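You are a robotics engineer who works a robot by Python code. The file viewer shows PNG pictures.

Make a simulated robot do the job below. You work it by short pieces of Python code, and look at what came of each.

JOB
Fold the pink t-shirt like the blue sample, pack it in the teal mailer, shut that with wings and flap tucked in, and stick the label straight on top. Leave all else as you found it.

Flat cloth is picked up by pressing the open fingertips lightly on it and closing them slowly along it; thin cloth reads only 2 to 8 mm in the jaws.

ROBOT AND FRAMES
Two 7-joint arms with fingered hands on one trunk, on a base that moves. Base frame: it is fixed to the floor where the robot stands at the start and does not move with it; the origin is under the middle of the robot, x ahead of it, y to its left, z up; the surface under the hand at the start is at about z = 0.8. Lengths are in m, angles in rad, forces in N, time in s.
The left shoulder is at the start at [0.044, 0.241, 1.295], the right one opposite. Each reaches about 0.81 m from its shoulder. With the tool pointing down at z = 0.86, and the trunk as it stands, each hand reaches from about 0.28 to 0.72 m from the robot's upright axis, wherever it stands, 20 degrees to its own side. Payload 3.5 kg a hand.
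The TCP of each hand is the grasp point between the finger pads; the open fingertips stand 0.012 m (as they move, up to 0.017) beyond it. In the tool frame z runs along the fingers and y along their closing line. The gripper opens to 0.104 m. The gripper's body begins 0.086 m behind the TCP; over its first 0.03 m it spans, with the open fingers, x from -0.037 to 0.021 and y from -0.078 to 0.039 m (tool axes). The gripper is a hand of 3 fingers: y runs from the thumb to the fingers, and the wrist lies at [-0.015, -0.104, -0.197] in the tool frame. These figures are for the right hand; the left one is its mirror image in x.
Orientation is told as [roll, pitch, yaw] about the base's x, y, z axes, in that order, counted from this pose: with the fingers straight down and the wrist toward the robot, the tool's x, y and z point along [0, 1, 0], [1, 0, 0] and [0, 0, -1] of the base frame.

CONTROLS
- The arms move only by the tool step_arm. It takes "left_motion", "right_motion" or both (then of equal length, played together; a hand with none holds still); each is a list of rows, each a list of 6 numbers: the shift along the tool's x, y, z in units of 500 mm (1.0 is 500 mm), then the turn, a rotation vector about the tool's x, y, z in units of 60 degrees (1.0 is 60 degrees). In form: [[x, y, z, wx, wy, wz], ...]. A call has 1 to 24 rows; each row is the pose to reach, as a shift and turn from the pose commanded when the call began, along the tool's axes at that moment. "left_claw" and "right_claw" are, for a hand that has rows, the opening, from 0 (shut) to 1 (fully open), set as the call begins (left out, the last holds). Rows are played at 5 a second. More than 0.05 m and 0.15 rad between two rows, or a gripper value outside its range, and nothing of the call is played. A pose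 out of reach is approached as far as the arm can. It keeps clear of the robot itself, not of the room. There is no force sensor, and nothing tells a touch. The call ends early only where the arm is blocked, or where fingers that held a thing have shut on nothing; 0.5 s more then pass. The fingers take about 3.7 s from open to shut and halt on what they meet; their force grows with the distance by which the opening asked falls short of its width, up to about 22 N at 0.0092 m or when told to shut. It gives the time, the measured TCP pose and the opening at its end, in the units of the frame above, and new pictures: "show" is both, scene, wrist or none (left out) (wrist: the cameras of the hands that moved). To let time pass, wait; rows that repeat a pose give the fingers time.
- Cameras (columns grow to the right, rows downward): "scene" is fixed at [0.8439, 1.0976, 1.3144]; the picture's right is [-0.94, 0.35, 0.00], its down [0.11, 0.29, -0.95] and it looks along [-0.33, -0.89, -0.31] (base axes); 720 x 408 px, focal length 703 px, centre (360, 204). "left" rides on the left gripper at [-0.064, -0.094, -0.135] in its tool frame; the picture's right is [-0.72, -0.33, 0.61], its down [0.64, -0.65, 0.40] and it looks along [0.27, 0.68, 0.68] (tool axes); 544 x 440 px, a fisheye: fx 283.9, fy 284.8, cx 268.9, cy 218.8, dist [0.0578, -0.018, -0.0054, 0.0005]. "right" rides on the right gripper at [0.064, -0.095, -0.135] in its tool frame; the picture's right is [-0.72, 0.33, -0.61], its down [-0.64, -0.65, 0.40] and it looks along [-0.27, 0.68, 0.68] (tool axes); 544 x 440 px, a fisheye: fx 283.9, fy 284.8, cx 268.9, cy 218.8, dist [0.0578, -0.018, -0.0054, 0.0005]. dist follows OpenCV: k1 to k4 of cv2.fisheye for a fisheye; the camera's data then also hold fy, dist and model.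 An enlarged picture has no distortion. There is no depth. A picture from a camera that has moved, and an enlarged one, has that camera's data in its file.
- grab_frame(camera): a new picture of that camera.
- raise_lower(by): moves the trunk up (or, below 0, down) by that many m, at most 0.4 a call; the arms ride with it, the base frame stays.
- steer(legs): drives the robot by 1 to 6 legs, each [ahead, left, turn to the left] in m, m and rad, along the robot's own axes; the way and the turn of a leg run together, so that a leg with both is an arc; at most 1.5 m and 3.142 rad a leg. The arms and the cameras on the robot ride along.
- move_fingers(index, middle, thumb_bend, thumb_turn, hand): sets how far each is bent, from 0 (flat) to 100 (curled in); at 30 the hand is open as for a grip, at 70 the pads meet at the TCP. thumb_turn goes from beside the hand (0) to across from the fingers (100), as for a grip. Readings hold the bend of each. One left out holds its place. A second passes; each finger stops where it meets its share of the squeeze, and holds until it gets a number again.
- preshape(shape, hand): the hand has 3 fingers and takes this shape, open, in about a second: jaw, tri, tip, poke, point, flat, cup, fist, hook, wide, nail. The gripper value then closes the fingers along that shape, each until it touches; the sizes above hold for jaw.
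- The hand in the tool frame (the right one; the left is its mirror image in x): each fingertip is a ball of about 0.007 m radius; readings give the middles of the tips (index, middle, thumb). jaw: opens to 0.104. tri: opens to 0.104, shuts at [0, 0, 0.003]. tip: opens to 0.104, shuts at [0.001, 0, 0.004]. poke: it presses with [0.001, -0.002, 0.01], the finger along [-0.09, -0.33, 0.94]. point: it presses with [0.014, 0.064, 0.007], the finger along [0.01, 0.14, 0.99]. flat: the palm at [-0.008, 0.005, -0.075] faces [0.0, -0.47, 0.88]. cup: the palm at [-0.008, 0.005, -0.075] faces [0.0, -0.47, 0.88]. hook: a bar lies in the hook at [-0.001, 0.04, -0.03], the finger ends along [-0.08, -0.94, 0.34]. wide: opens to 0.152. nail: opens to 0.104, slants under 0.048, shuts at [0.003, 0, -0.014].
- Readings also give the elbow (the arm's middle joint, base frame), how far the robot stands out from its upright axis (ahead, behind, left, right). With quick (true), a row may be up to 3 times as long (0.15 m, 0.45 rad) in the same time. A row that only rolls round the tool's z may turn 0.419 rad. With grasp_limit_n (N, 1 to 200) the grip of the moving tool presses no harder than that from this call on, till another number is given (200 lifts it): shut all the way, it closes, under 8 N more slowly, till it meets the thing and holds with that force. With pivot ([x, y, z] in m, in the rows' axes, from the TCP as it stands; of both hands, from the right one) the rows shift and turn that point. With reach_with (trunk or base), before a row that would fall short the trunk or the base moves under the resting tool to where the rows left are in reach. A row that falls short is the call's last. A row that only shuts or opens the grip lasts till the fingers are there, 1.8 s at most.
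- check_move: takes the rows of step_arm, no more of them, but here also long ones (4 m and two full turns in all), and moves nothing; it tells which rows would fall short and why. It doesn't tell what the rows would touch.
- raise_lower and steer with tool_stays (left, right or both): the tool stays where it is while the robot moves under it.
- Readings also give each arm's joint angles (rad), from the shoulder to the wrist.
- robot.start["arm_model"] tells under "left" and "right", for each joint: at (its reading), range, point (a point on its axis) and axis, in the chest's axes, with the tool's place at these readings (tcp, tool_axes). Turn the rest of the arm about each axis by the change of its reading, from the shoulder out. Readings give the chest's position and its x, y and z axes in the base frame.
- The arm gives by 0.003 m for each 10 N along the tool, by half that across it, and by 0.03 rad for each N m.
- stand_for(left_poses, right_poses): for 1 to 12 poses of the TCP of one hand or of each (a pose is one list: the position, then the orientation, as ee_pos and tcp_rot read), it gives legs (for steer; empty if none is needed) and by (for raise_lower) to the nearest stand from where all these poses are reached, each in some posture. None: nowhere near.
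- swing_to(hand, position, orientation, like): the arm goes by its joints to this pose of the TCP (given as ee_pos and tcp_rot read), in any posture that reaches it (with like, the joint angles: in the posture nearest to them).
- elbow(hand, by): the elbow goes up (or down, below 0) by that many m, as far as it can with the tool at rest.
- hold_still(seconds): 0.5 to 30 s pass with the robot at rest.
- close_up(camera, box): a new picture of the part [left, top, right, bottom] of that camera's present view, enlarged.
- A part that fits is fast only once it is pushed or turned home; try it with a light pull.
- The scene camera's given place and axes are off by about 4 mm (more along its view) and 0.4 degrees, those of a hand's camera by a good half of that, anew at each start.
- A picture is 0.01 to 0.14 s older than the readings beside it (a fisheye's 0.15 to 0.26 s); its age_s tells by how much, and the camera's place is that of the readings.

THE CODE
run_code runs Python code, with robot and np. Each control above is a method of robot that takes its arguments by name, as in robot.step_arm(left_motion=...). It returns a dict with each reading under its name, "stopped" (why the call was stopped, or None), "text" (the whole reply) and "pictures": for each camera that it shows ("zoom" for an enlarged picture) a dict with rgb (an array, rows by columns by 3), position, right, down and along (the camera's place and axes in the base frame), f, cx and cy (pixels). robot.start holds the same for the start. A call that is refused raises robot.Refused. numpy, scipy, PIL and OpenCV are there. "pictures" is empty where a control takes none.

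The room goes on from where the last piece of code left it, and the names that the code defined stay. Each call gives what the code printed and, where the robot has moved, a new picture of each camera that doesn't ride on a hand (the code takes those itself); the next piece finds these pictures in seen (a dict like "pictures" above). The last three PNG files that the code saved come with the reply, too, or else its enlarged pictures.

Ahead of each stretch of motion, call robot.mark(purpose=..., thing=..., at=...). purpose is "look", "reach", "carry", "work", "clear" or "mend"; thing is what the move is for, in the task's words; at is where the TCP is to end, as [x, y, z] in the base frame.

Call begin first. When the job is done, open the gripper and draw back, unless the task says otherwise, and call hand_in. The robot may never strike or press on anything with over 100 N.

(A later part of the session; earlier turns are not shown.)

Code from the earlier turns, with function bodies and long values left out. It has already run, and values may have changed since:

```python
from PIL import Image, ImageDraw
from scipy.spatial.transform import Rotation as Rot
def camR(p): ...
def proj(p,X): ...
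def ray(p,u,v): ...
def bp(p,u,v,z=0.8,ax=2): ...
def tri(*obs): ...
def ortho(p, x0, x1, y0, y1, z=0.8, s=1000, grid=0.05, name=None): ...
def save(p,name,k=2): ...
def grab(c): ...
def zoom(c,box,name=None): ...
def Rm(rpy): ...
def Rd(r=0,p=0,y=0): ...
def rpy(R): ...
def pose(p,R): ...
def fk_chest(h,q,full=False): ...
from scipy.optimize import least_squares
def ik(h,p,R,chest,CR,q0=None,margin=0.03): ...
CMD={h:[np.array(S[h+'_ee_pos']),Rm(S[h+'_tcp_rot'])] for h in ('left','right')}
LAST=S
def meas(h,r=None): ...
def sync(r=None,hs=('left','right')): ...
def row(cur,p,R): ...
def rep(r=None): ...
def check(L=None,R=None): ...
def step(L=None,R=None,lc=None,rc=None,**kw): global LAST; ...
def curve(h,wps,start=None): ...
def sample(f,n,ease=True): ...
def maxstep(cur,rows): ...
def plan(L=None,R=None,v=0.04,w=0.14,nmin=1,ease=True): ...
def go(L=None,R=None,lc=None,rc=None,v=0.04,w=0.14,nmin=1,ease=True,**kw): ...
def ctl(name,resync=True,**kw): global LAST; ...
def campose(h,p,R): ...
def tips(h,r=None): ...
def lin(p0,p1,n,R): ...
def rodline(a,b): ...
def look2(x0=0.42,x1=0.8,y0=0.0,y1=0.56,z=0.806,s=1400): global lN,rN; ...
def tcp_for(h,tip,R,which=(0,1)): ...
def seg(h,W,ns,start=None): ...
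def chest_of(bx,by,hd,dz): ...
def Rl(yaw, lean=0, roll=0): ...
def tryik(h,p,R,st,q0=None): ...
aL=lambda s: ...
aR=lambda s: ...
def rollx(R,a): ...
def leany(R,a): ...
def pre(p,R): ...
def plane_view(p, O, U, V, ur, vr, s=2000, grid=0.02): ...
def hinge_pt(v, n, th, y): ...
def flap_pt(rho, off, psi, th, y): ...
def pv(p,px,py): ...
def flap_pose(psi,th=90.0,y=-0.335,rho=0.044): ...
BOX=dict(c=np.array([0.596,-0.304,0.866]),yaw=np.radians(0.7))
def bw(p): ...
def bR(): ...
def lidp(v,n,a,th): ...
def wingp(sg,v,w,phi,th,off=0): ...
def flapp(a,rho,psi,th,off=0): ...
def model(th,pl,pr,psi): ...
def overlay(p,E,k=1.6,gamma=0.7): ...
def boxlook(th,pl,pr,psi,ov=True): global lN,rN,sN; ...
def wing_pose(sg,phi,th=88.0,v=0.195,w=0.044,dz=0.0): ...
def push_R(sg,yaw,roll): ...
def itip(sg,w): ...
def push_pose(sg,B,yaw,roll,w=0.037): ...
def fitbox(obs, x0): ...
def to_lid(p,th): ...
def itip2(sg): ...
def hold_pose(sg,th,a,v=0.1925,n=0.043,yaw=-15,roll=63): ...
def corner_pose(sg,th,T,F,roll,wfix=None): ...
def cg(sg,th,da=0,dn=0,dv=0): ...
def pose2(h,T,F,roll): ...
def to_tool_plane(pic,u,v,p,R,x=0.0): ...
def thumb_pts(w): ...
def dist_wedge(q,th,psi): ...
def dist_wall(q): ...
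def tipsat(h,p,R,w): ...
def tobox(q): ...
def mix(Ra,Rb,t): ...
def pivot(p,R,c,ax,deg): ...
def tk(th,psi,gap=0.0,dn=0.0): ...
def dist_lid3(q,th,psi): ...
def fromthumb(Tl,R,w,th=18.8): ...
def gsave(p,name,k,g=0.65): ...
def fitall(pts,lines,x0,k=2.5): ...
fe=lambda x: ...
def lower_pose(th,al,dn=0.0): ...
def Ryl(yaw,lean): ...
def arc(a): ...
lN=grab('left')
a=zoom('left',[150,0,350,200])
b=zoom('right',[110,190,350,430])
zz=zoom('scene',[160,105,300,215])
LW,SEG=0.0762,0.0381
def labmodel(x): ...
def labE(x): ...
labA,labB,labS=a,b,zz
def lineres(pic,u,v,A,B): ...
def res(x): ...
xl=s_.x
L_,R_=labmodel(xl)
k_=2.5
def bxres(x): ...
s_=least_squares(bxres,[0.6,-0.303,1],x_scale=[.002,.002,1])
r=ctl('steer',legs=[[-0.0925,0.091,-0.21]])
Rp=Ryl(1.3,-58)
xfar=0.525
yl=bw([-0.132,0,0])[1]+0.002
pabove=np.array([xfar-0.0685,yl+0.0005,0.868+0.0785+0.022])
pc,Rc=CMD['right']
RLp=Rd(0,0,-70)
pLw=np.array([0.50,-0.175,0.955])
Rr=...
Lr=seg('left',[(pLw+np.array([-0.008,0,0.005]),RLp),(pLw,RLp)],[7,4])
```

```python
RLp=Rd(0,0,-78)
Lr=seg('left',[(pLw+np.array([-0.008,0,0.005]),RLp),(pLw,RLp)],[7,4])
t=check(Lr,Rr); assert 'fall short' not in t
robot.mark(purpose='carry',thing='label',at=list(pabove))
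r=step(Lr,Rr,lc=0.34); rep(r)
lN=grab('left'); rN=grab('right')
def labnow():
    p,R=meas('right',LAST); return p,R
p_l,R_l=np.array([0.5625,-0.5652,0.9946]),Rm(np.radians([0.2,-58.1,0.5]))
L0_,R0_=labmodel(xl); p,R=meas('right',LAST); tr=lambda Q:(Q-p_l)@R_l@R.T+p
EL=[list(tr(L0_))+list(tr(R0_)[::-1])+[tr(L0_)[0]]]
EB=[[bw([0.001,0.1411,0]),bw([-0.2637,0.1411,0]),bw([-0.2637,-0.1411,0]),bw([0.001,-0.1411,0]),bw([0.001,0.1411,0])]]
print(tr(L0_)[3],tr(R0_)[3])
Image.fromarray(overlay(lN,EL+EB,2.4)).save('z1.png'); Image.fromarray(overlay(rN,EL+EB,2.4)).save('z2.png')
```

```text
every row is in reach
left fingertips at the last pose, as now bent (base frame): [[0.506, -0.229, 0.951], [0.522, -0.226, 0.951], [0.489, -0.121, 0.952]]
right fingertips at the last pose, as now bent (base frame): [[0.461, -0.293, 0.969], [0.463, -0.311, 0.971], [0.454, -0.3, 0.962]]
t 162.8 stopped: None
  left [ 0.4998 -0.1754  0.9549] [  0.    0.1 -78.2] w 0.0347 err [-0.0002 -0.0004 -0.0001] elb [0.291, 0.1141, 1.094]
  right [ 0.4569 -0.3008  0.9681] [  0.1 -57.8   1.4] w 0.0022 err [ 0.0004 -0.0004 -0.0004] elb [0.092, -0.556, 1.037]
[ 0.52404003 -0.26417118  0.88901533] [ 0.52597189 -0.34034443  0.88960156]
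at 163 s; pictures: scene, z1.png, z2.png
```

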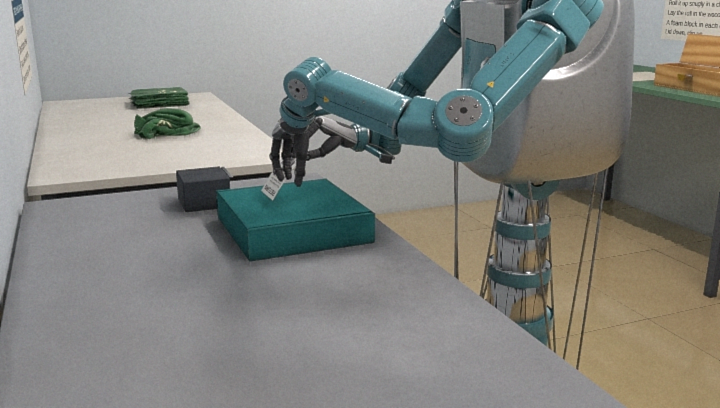

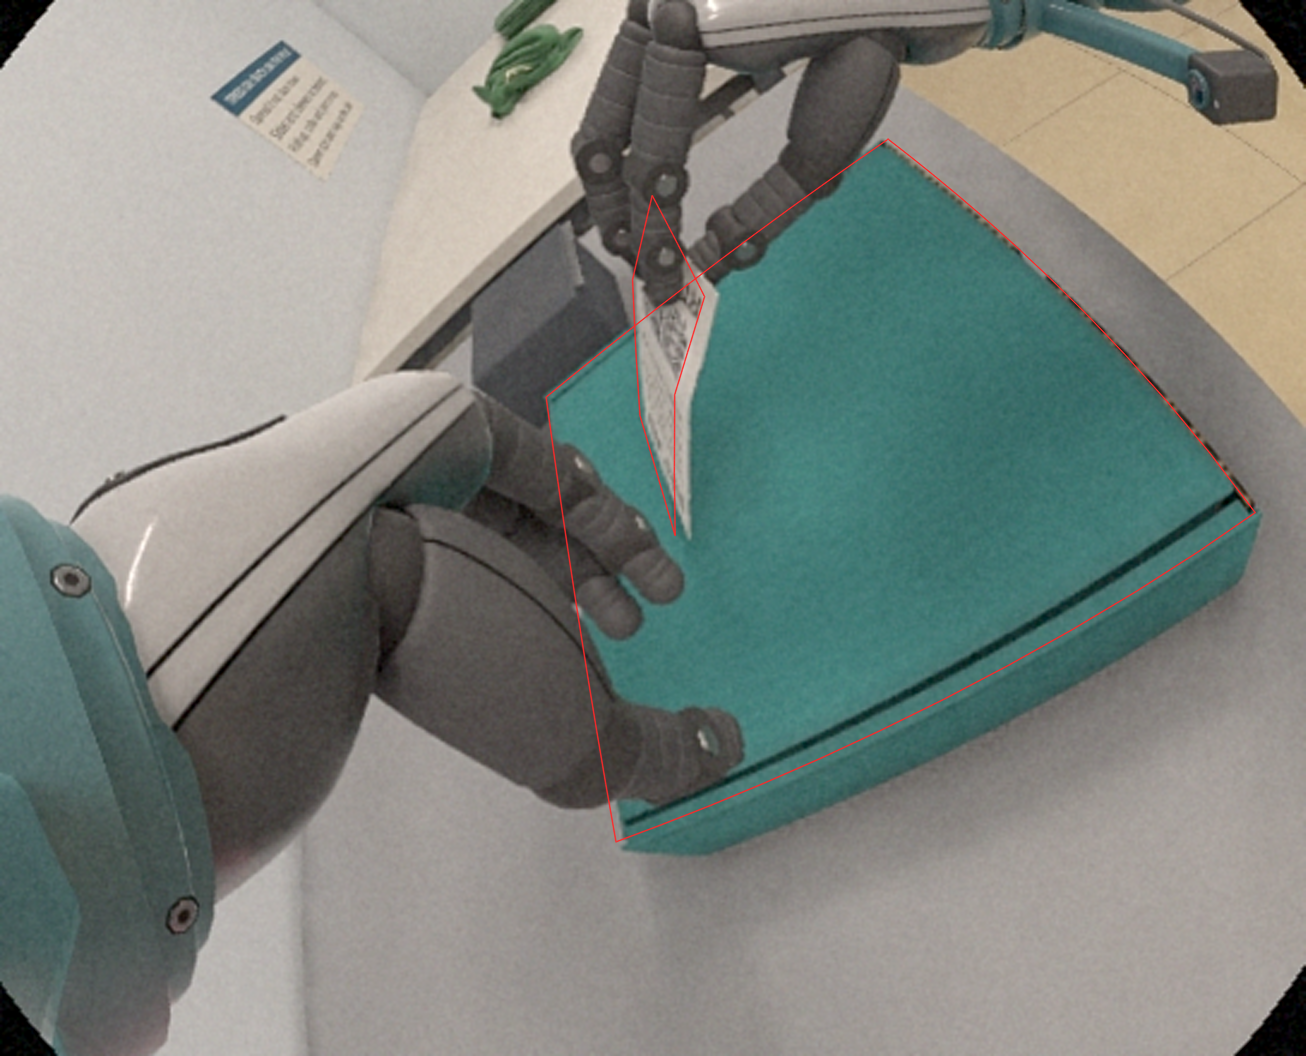

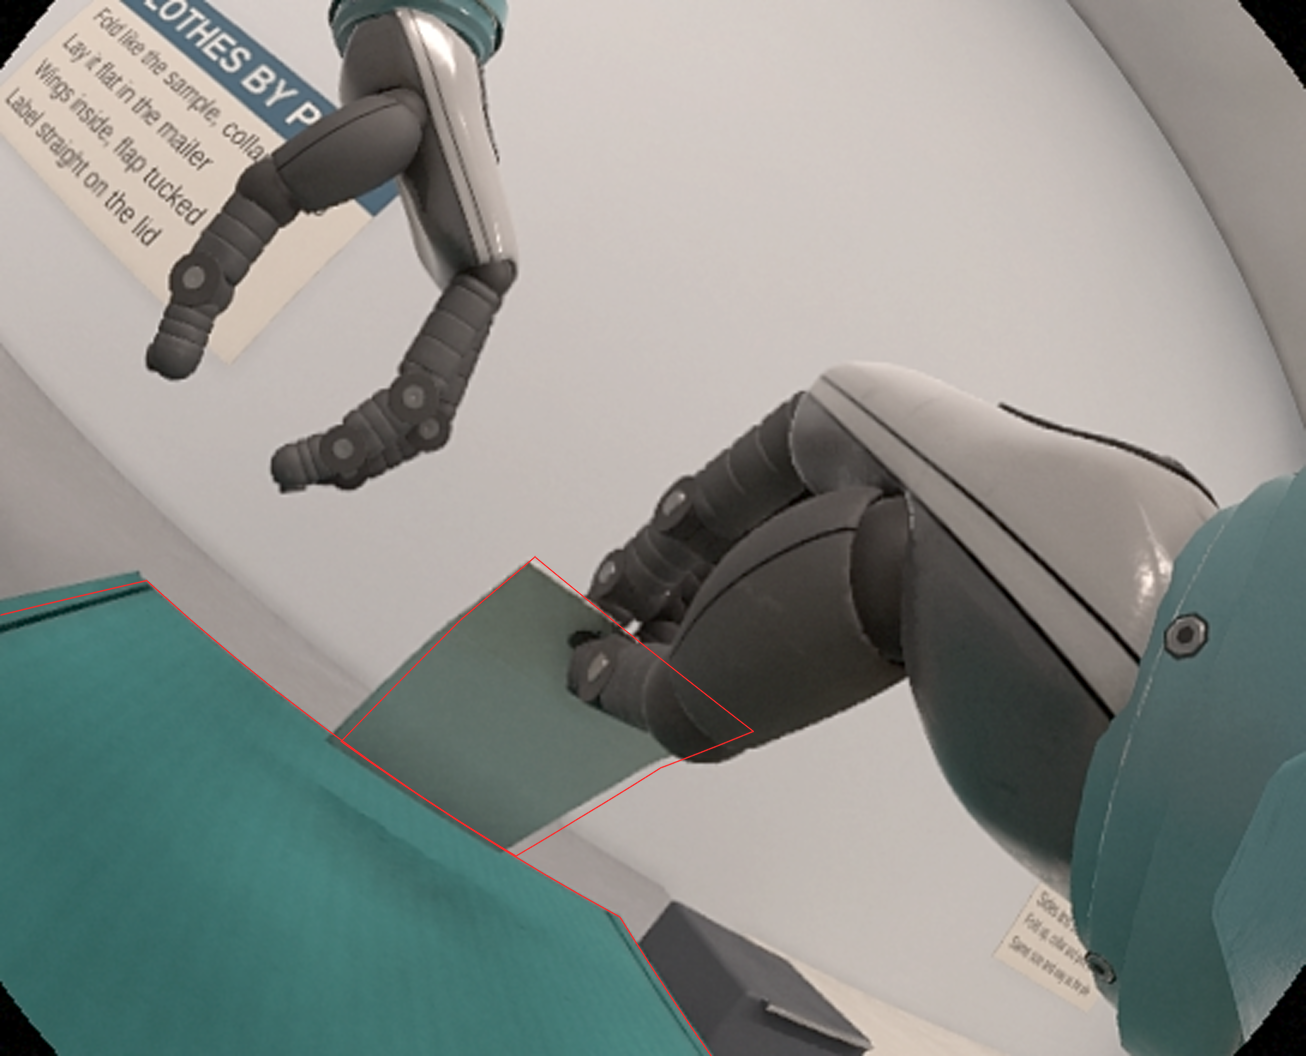

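```python
labB=zoom('right',[110,190,350,430]); labA=zoom('left',[210,70,380,240]); labS=zoom('scene',[215,130,385,250])
gsave(labB,'z1.png',2.2); gsave(labA,'z2.png',2.2); save(labS,'z3.png',1.8)
```

```text
at 163 s; pictures: z1.png, z2.png, z3.png
```

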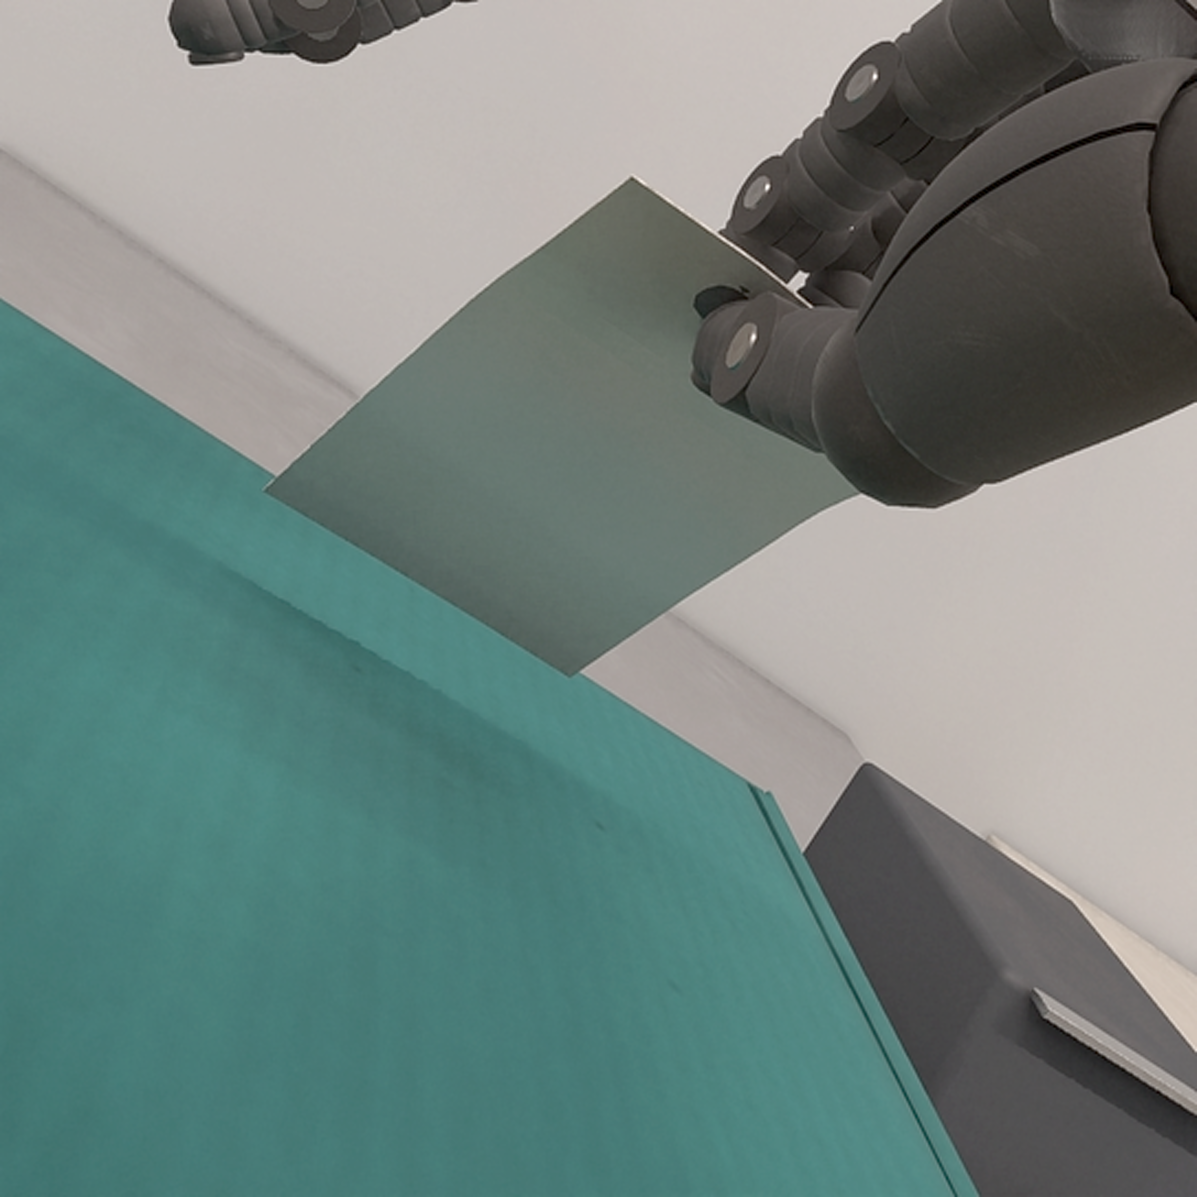

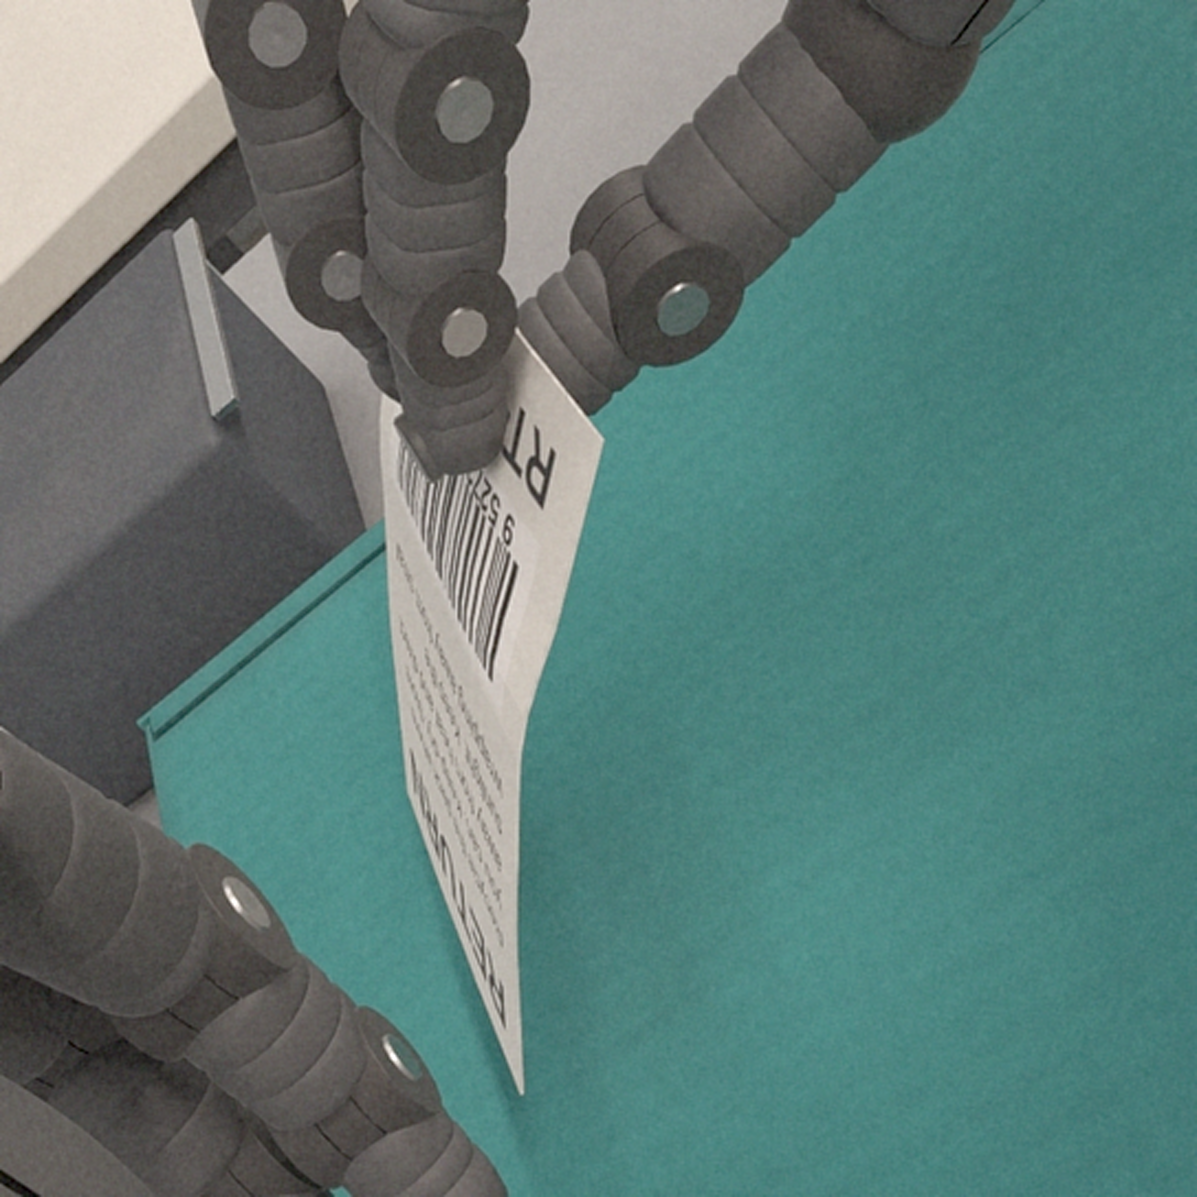

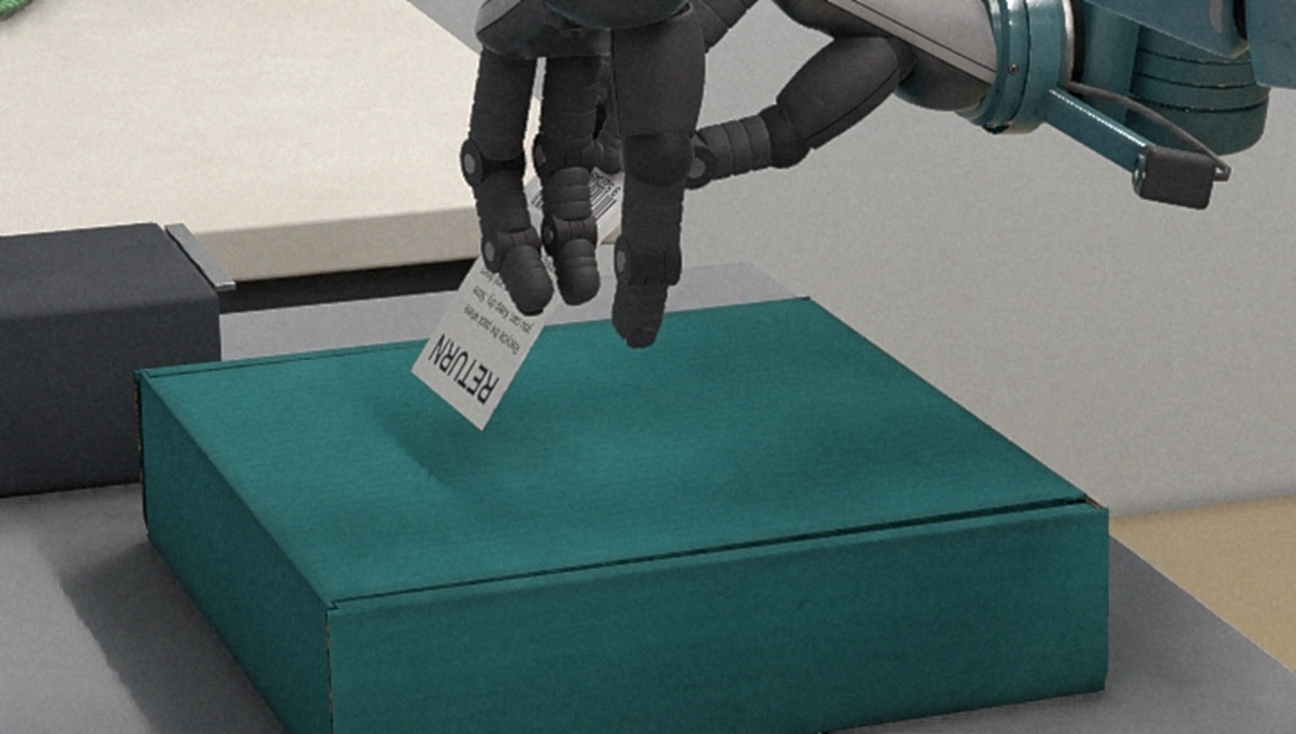

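```python
def res(x):
    L_,R_=labmodel(x); k_=2.2; sb=np.array([x[8],x[9]]); sa=np.array([x[10],x[11]])
    o=list(proj(labB,L_[0])-np.array([633,177])/k_)+list(proj(labB,L_[3])-np.array([264,490])/k_)+list(proj(labB,R_[3])-np.array([569,677])/k_)
    o+=[lineres(labB,810/k_,306/k_,L_[0],R_[0]),lineres(labB,858/k_,494/k_,R_[0],R_[1]),lineres(labB,770/k_,544/k_,R_[1],R_[2]),lineres(labB,540/k_,248/k_,L_[0],L_[1])]
    o+=list(proj(labA,L_[3])+sa-np.array([523,1095])/k_)+list(proj(labA,R_[3])+sa-np.array([408,793])/k_)+list(proj(labA,L_[0])+sa-np.array([603,440])/k_)
    o+=list(proj(labS,L_[3])+sb-np.array([482,430])/1.8)+list(proj(labS,R_[3])+sb-np.array([412,371])/1.8)
    return np.r_[o,0.1*(x[6]-x[7]),0.15*sa]
s_=least_squares(res,[0.45,-0.3,0.975,1,0,42,52,55,0,0,0,0],x_scale=[.002]*3+[1]*9); xl=s_.x; print(xl.round(4),s_.fun.round(1))
L_,R_=labmodel(xl); print(L_.round(4),R_.round(4))
print('box by left cam',[bp(lN,u/2.4,v/2.4,0.866).round(4) for u,v in ((546,398),(886,141),(1260,515),(620,849))])
print('box by right cam',[bp(rN,u/2.4,v/2.4,0.866).round(4) for u,v in ((140,572),(620,916),(0,600),(712,1055))])
print('box by scene',[bp(labS,u/1.8-xl[8],v/1.8-xl[9],0.866).round(4) for u,v in ((136,370),(808,296),(1108,510),(327,610))])
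print(LAST['right_fingertips'])
```

```text
[  0.4497  -0.3027   0.9733   4.7678  -0.7362  39.2889  53.9705  54.4752
 -16.6929  27.3104   5.1272  -1.3411] [ 0.8 -1.3 -0.3  0.8  1.9 -1.  -3.2  0.7  0.  -1.3  0.6  1.4 -0.  -0.5
 -0.7 -0.9  0.1  0.4 -0.1 -0.4 -0.1  0.8 -0.2]
[[ 0.4466 -0.2647  0.9728]
 [ 0.476  -0.2626  0.9487]
 [ 0.4984 -0.2611  0.9179]
 [ 0.5204 -0.2597  0.8869]] [[ 0.4529 -0.3407  0.9738]
 [ 0.4823 -0.3385  0.9497]
 [ 0.5047 -0.3371  0.9189]
 [ 0.5268 -0.3356  0.8879]]
box by left cam [array([ 0.6033, -0.4409,  0.866 ]), array([ 0.3401, -0.4461,  0.866 ]), array([ 0.3323, -0.1627,  0.866 ]), array([ 0.5965, -0.1559,  0.866 ])]
box by right cam [array([ 0.6006, -0.1538,  0.866 ]), array([ 0.605 , -0.4424,  0.866 ]), array([ 0.4806, -0.1562,  0.866 ]), array([ 0.4903, -0.4449,  0.866 ])]
box by scene [array([ 0.6063, -0.4449,  0.866 ]), array([ 0.3409, -0.4564,  0.866 ]), array([ 0.3309, -0.1656,  0.866 ]), array([ 0.5963, -0.1578,  0.866 ])]
[[0.0076, 0.0033, 0.0035], [-0.01, 0.0034, 0.0028], [0.0009, -0.0068, 0.0009]]
at 163 s; pictures: none, as the robot has not moved
```

```python
BOX['c']=np.array([0.6005,-0.2985,0.866]); BOX['yaw']=np.radians(1.3)
Rq=Ryl(1.3-3.3,-58)
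far=bw([-0.0755,0,0.001]); print(far)
def lay(g,rad=0.0765,dx=0.0):
    g=np.radians(g); return far+bR()@np.array([dx-rad*np.cos(g)-0.0224,0.0022,rad*np.sin(g)+0.0188]),Rq
p54=lay(54,0.0762,0.002)[0]
rows=[(p54+np.array([0,0,0.016]),mix(CMD['right'][1],Rq,0.75)),(p54+np.array([0,0,0.007]),Rq),(p54,Rq),lay(47,0.0765,0.0015),lay(39,0.0768,0.001),lay(30,0.0768),lay(21,0.0765),lay(13,0.076),lay(8,0.0756),lay(6.8,0.0755)]
for p,R in rows: print(p.round(4))
t=check(None,rows); assert 'fall short' not in t
robot.mark(purpose='carry',thing='label',at=list(rows[-1][0]))
r=step(None,rows); rep(r)
lN=grab('left'); rN=grab('right')
labA=zoom('left',[230,90,430,290]); labS=zoom('scene',[215,130,385,250])
gsave(labA,'z1.png',2.2); gsave(rN,'z2.png',2); save(labS,'z3.png',1.8)
```

```text
[ 0.52501943 -0.30021289  0.867     ]
[ 0.4598 -0.2995  0.9634]
[ 0.4598 -0.2995  0.9544]
[ 0.4598 -0.2995  0.9474]
[ 0.4519 -0.2997  0.9417]
[ 0.4439 -0.2999  0.9341]
[ 0.4361 -0.3     0.9242]
[ 0.4312 -0.3001  0.9132]
[ 0.4285 -0.3002  0.9029]
[ 0.4277 -0.3002  0.8963]
[ 0.4276 -0.3002  0.8947]
every row is in reach
right fingertips at the last pose, as now bent (base frame): [[0.433, -0.293, 0.895], [0.433, -0.311, 0.896], [0.426, -0.3, 0.888]]
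t 165.5 stopped: None
  left [ 0.4998 -0.1754  0.9545] [  0.    0.1 -78.2] w 0.0347 err [-0.0002 -0.0004 -0.0005] elb [0.291, 0.114, 1.093]
  right [ 0.4279 -0.3003  0.8945] [  0.1 -57.8  -2.2] w 0.0022 err [ 0.0003 -0.0001 -0.0002] elb [0.072, -0.531, 1.014]
at 166 s; pictures: scene, z1.png, z2.png, z3.png
```

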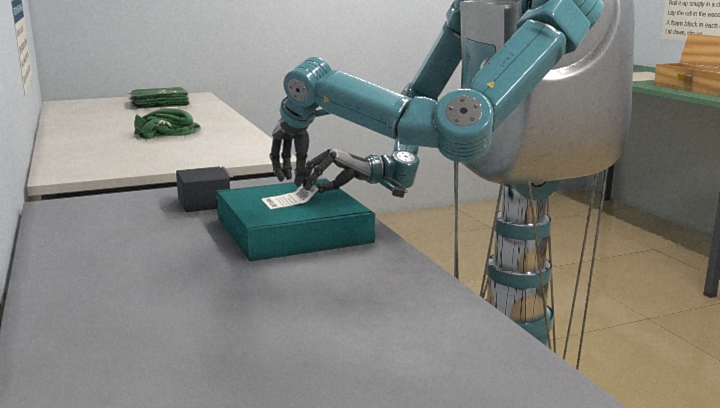

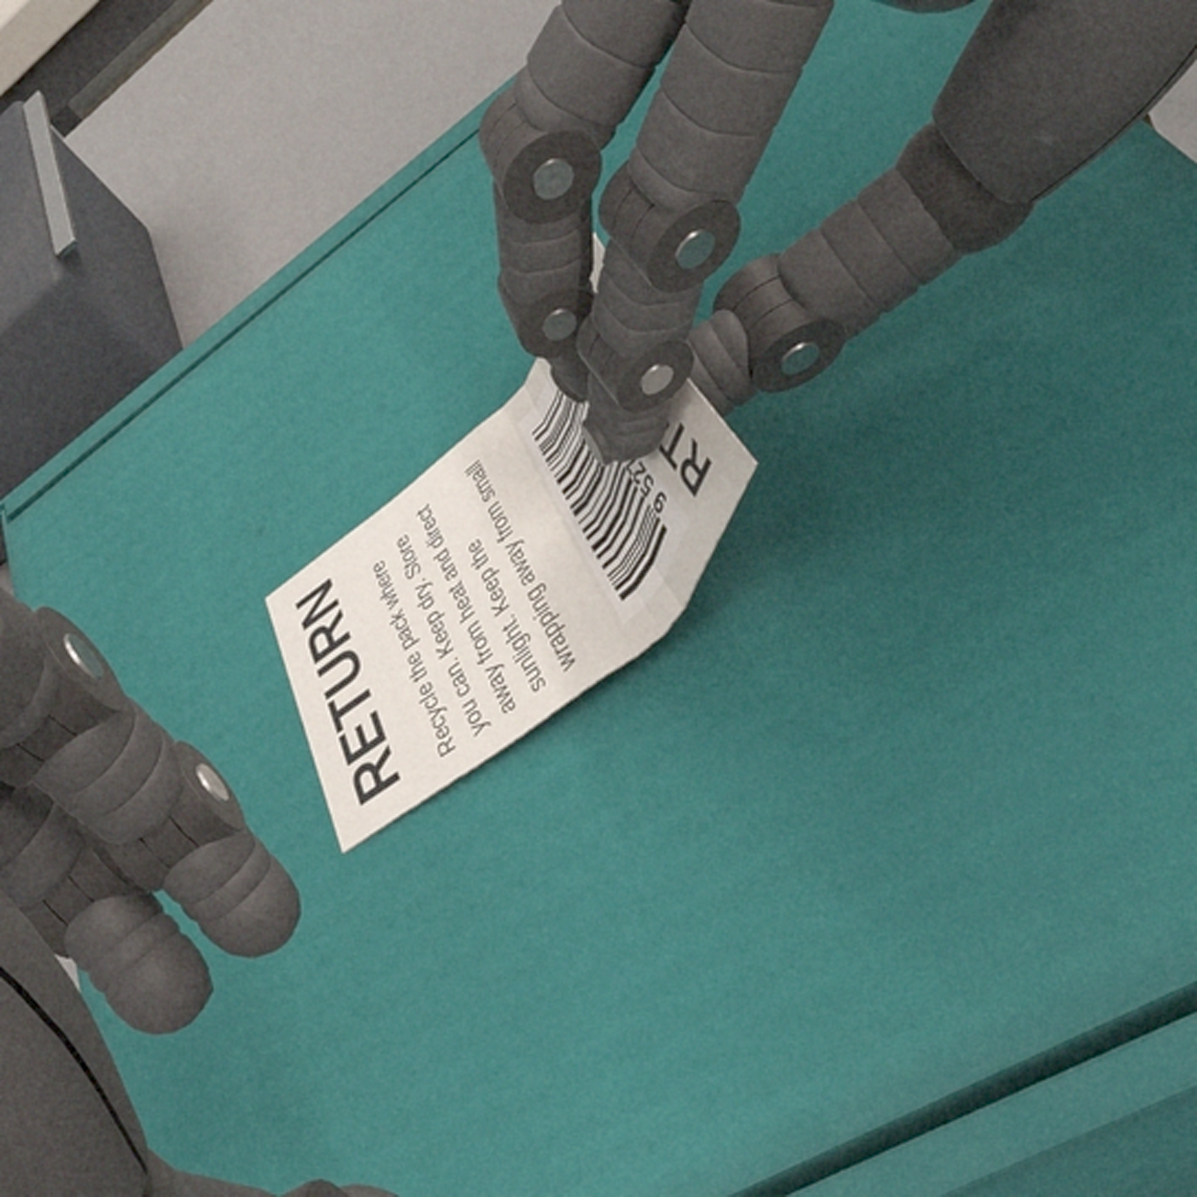

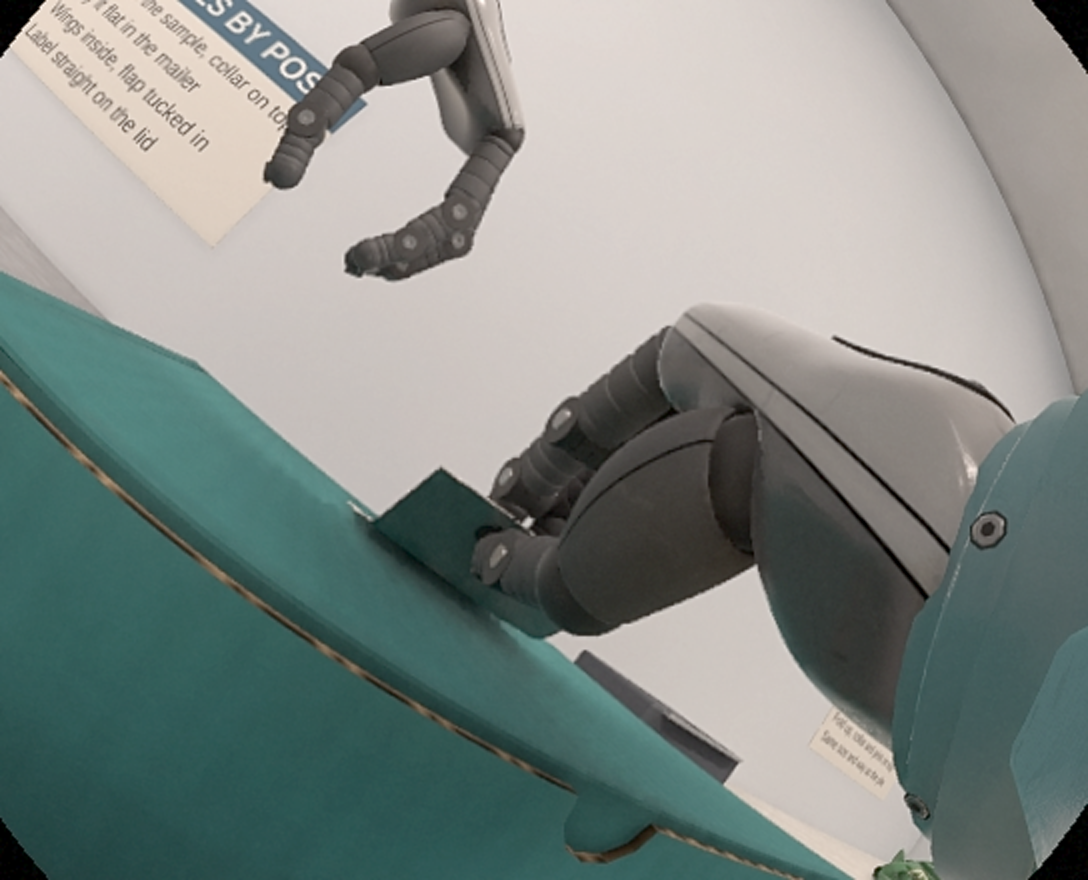

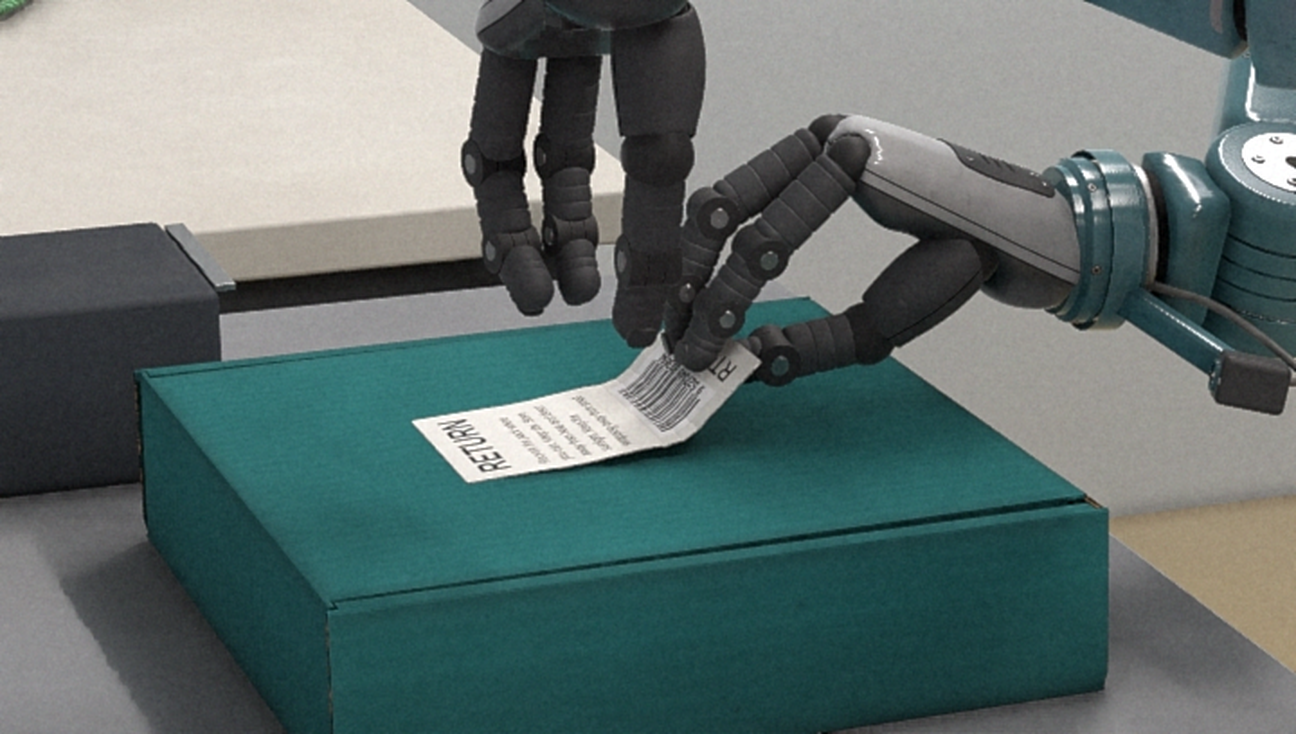

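```python
k_=2.2
fl=bp(labA,343/k_,852/k_,0.868); fr=bp(labA,265/k_,598/k_,0.868); ml=bp(labA,510/k_,741/k_,0.869); mr=bp(labA,393/k_,497/k_,0.869)
ang=lambda a_,b_:np.degrees(np.arctan2(b_[1]-a_[1],b_[0]-a_[0]))
print(fl.round(4),fr.round(4),'far edge',ang(fr,fl)-90,'left side',ang(ml,fl),'right side',ang(mr,fr))
print('lid right wall',ang(bp(labA,500/k_,88/k_,0.866),bp(labA,0/k_,500/k_,0.866)))
sb=np.array([xl[8],xl[9]])
S_=[bp(labS,u/1.8-sb[0],v/1.8-sb[1],0.867) for u,v in ((468,483),(413,421),(136,370),(327,610),(1108,510),(580,465))]
print('scene: label far edge',ang(S_[1],S_[0])-90,'box back',ang(S_[2],S_[3])-90,'label left',ang(S_[5],S_[0]),'box left',ang(S_[4],S_[3]))
im=ortho(lN,0.32,0.62,-0.46,-0.14,0.867,3000,name='z1.png')
```

```text
[ 0.5231 -0.2622  0.868 ] [ 0.5245 -0.3375  0.868 ] far edge 1.0280118049603288 left side 2.4906099354721727 right side 3.2437393359944457
lid right wall 1.0980719886649346
scene: label far edge 0.7410168206282464 box back 2.0026527978414776 label left 8.762568658252123 box left 1.6728059676128906
at 166 s; pictures: z1.png
```

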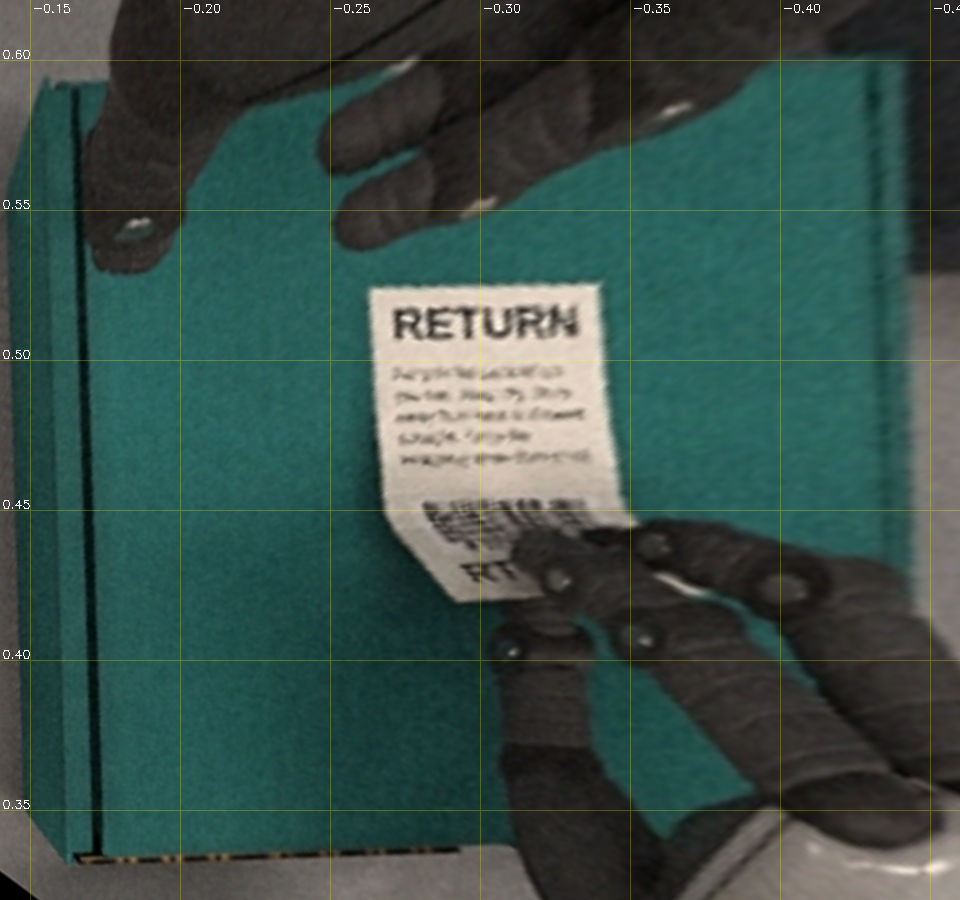

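```python
pp1=np.array([0.5005,-0.3002,0.878])
Lr=seg('left',[(np.array([0.503,-0.255,0.935]),RLp),(pp1+np.array([0.001,0.002,0.022]),RLp),(pp1+np.array([0,0,0.007]),RLp),(pp1+np.array([0,0,0.002]),RLp),(pp1,RLp)],[3,3,1,1,1])
t=check(Lr,None); assert 'fall short' not in t
robot.mark(purpose='work',thing='label, pressed onto the lid',at=list(pp1))
r=step(Lr,None); rep(r); print(tips('left'))
lN=grab('left'); labS=zoom('scene',[215,130,385,250])
gsave(lN,'z1.png',2); save(labS,'z3.png',1.8)
```

```text
every row is in reach
left fingertips at the last pose, as now bent (base frame): [[0.5, -0.326, 0.873], [0.517, -0.323, 0.873], [0.496, -0.275, 0.875]]
t 167.6 stopped: None
  left [ 0.5007 -0.301   0.8793] [  0.1   0.  -78.3] w 0.0347 err [ 0.0002 -0.0008  0.0013] elb [0.293, -0.001, 1.089]
  right [ 0.4278 -0.3002  0.8947] [  0.  -57.8  -2.1] w 0.0 err [ 0.0002  0.     -0.    ] elb [0.072, -0.531, 1.014]
[[ 0.4998 -0.3251  0.8749]
 [ 0.5166 -0.3226  0.8757]
 [ 0.4954 -0.2751  0.8762]]
at 168 s; pictures: scene, z1.png, z3.png
```

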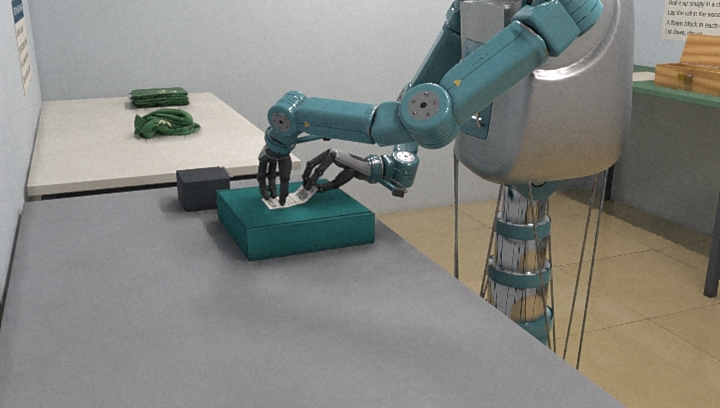

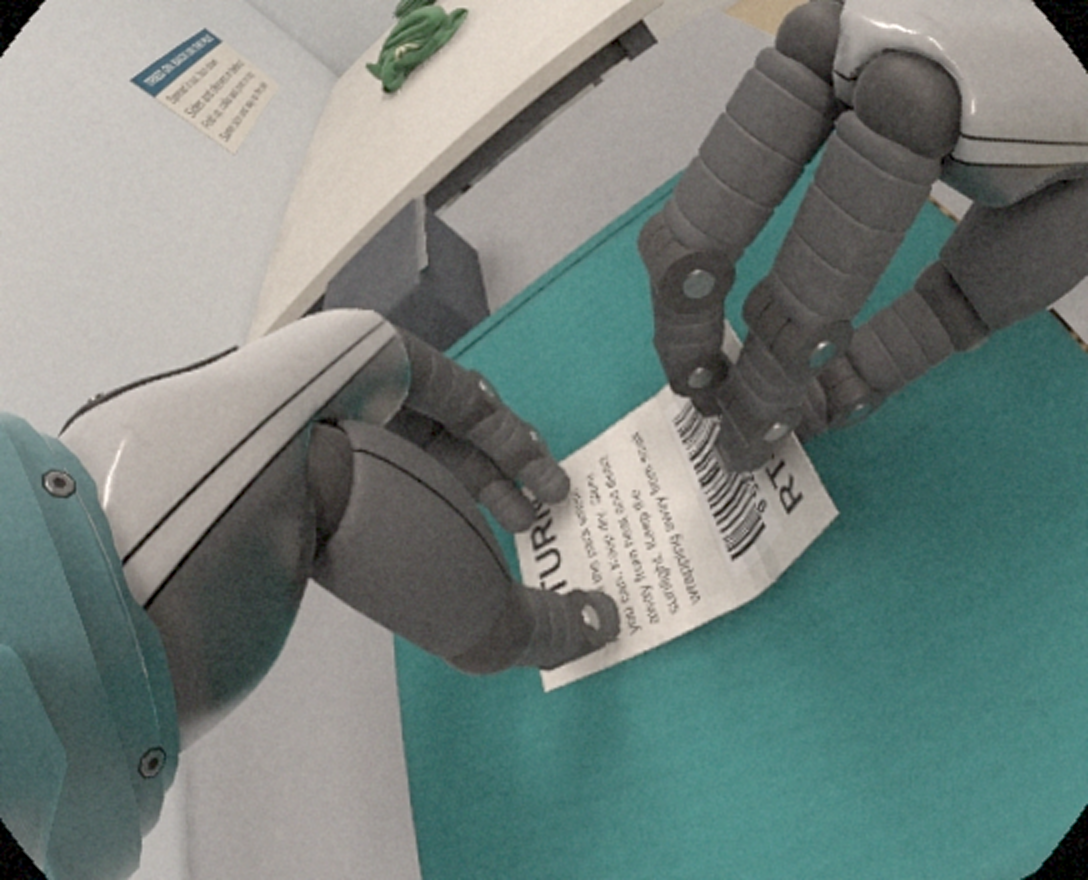

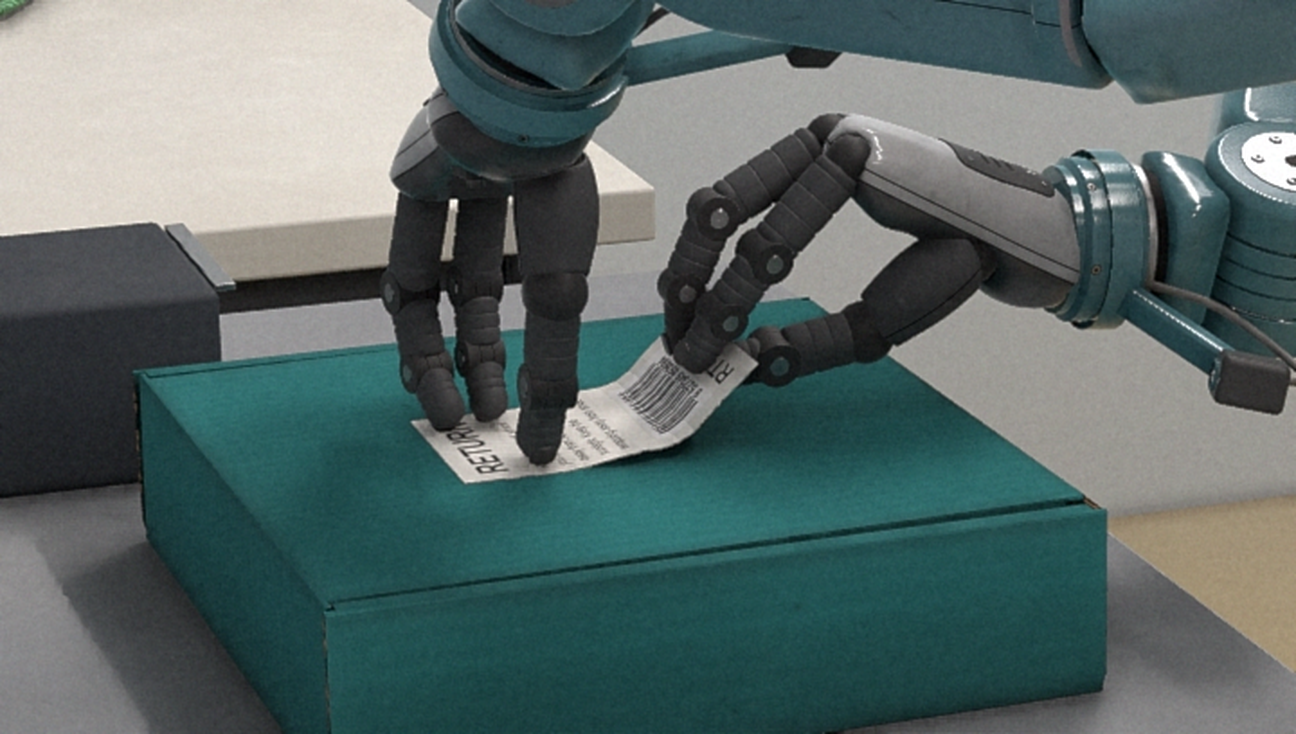

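```python
p0_=CMD['right'][0].copy()
offs=[(0,0,0),(0,0,0.0005),(-0.002,0,0.001),(-0.009,0,0.001),(-0.02,0,0.001),(-0.033,-0.002,0.004),(-0.044,-0.012,0.014),(-0.05,-0.03,0.028)]
Rr=[(p0_+np.array(o),Rq) for o in offs]
Lr=[(pp1+np.array([0,0,-0.001]),RLp)]*len(Rr)
t=check(Lr,Rr); assert 'fall short' not in t
robot.mark(purpose='clear',thing='label',at=list(Rr[-1][0]))
r=step(Lr,Rr,rc=0.135); rep(r); print(tips('left'))
lN=grab('left'); labS=zoom('scene',[215,130,385,250])
gsave(lN,'z1.png',2); save(labS,'z3.png',1.8)
```

```text
every row is in reach
left fingertips at the last pose, as now bent (base frame): [[0.5, -0.325, 0.872], [0.517, -0.323, 0.872], [0.496, -0.275, 0.874]]
right fingertips at the last pose, as now bent (base frame): [[0.384, -0.323, 0.923], [0.383, -0.341, 0.924], [0.376, -0.328, 0.915]]
t 170.6 stopped: None
  left [ 0.5007 -0.3015  0.8788] [  0.   -0.1 -78.2] w 0.0353 err [ 0.0002 -0.0013  0.0018] elb [0.293, -0.002, 1.089]
  right [ 0.3776 -0.3297  0.9221] [  0.1 -57.8  -2.1] w 0.0142 err [-0.      0.0005 -0.0006] elb [0.035, -0.576, 1.023]
[[ 0.5004 -0.3271  0.8749]
 [ 0.5167 -0.3231  0.8752]
 [ 0.4956 -0.2771  0.8751]]
at 171 s; pictures: scene, z1.png, z3.png
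```

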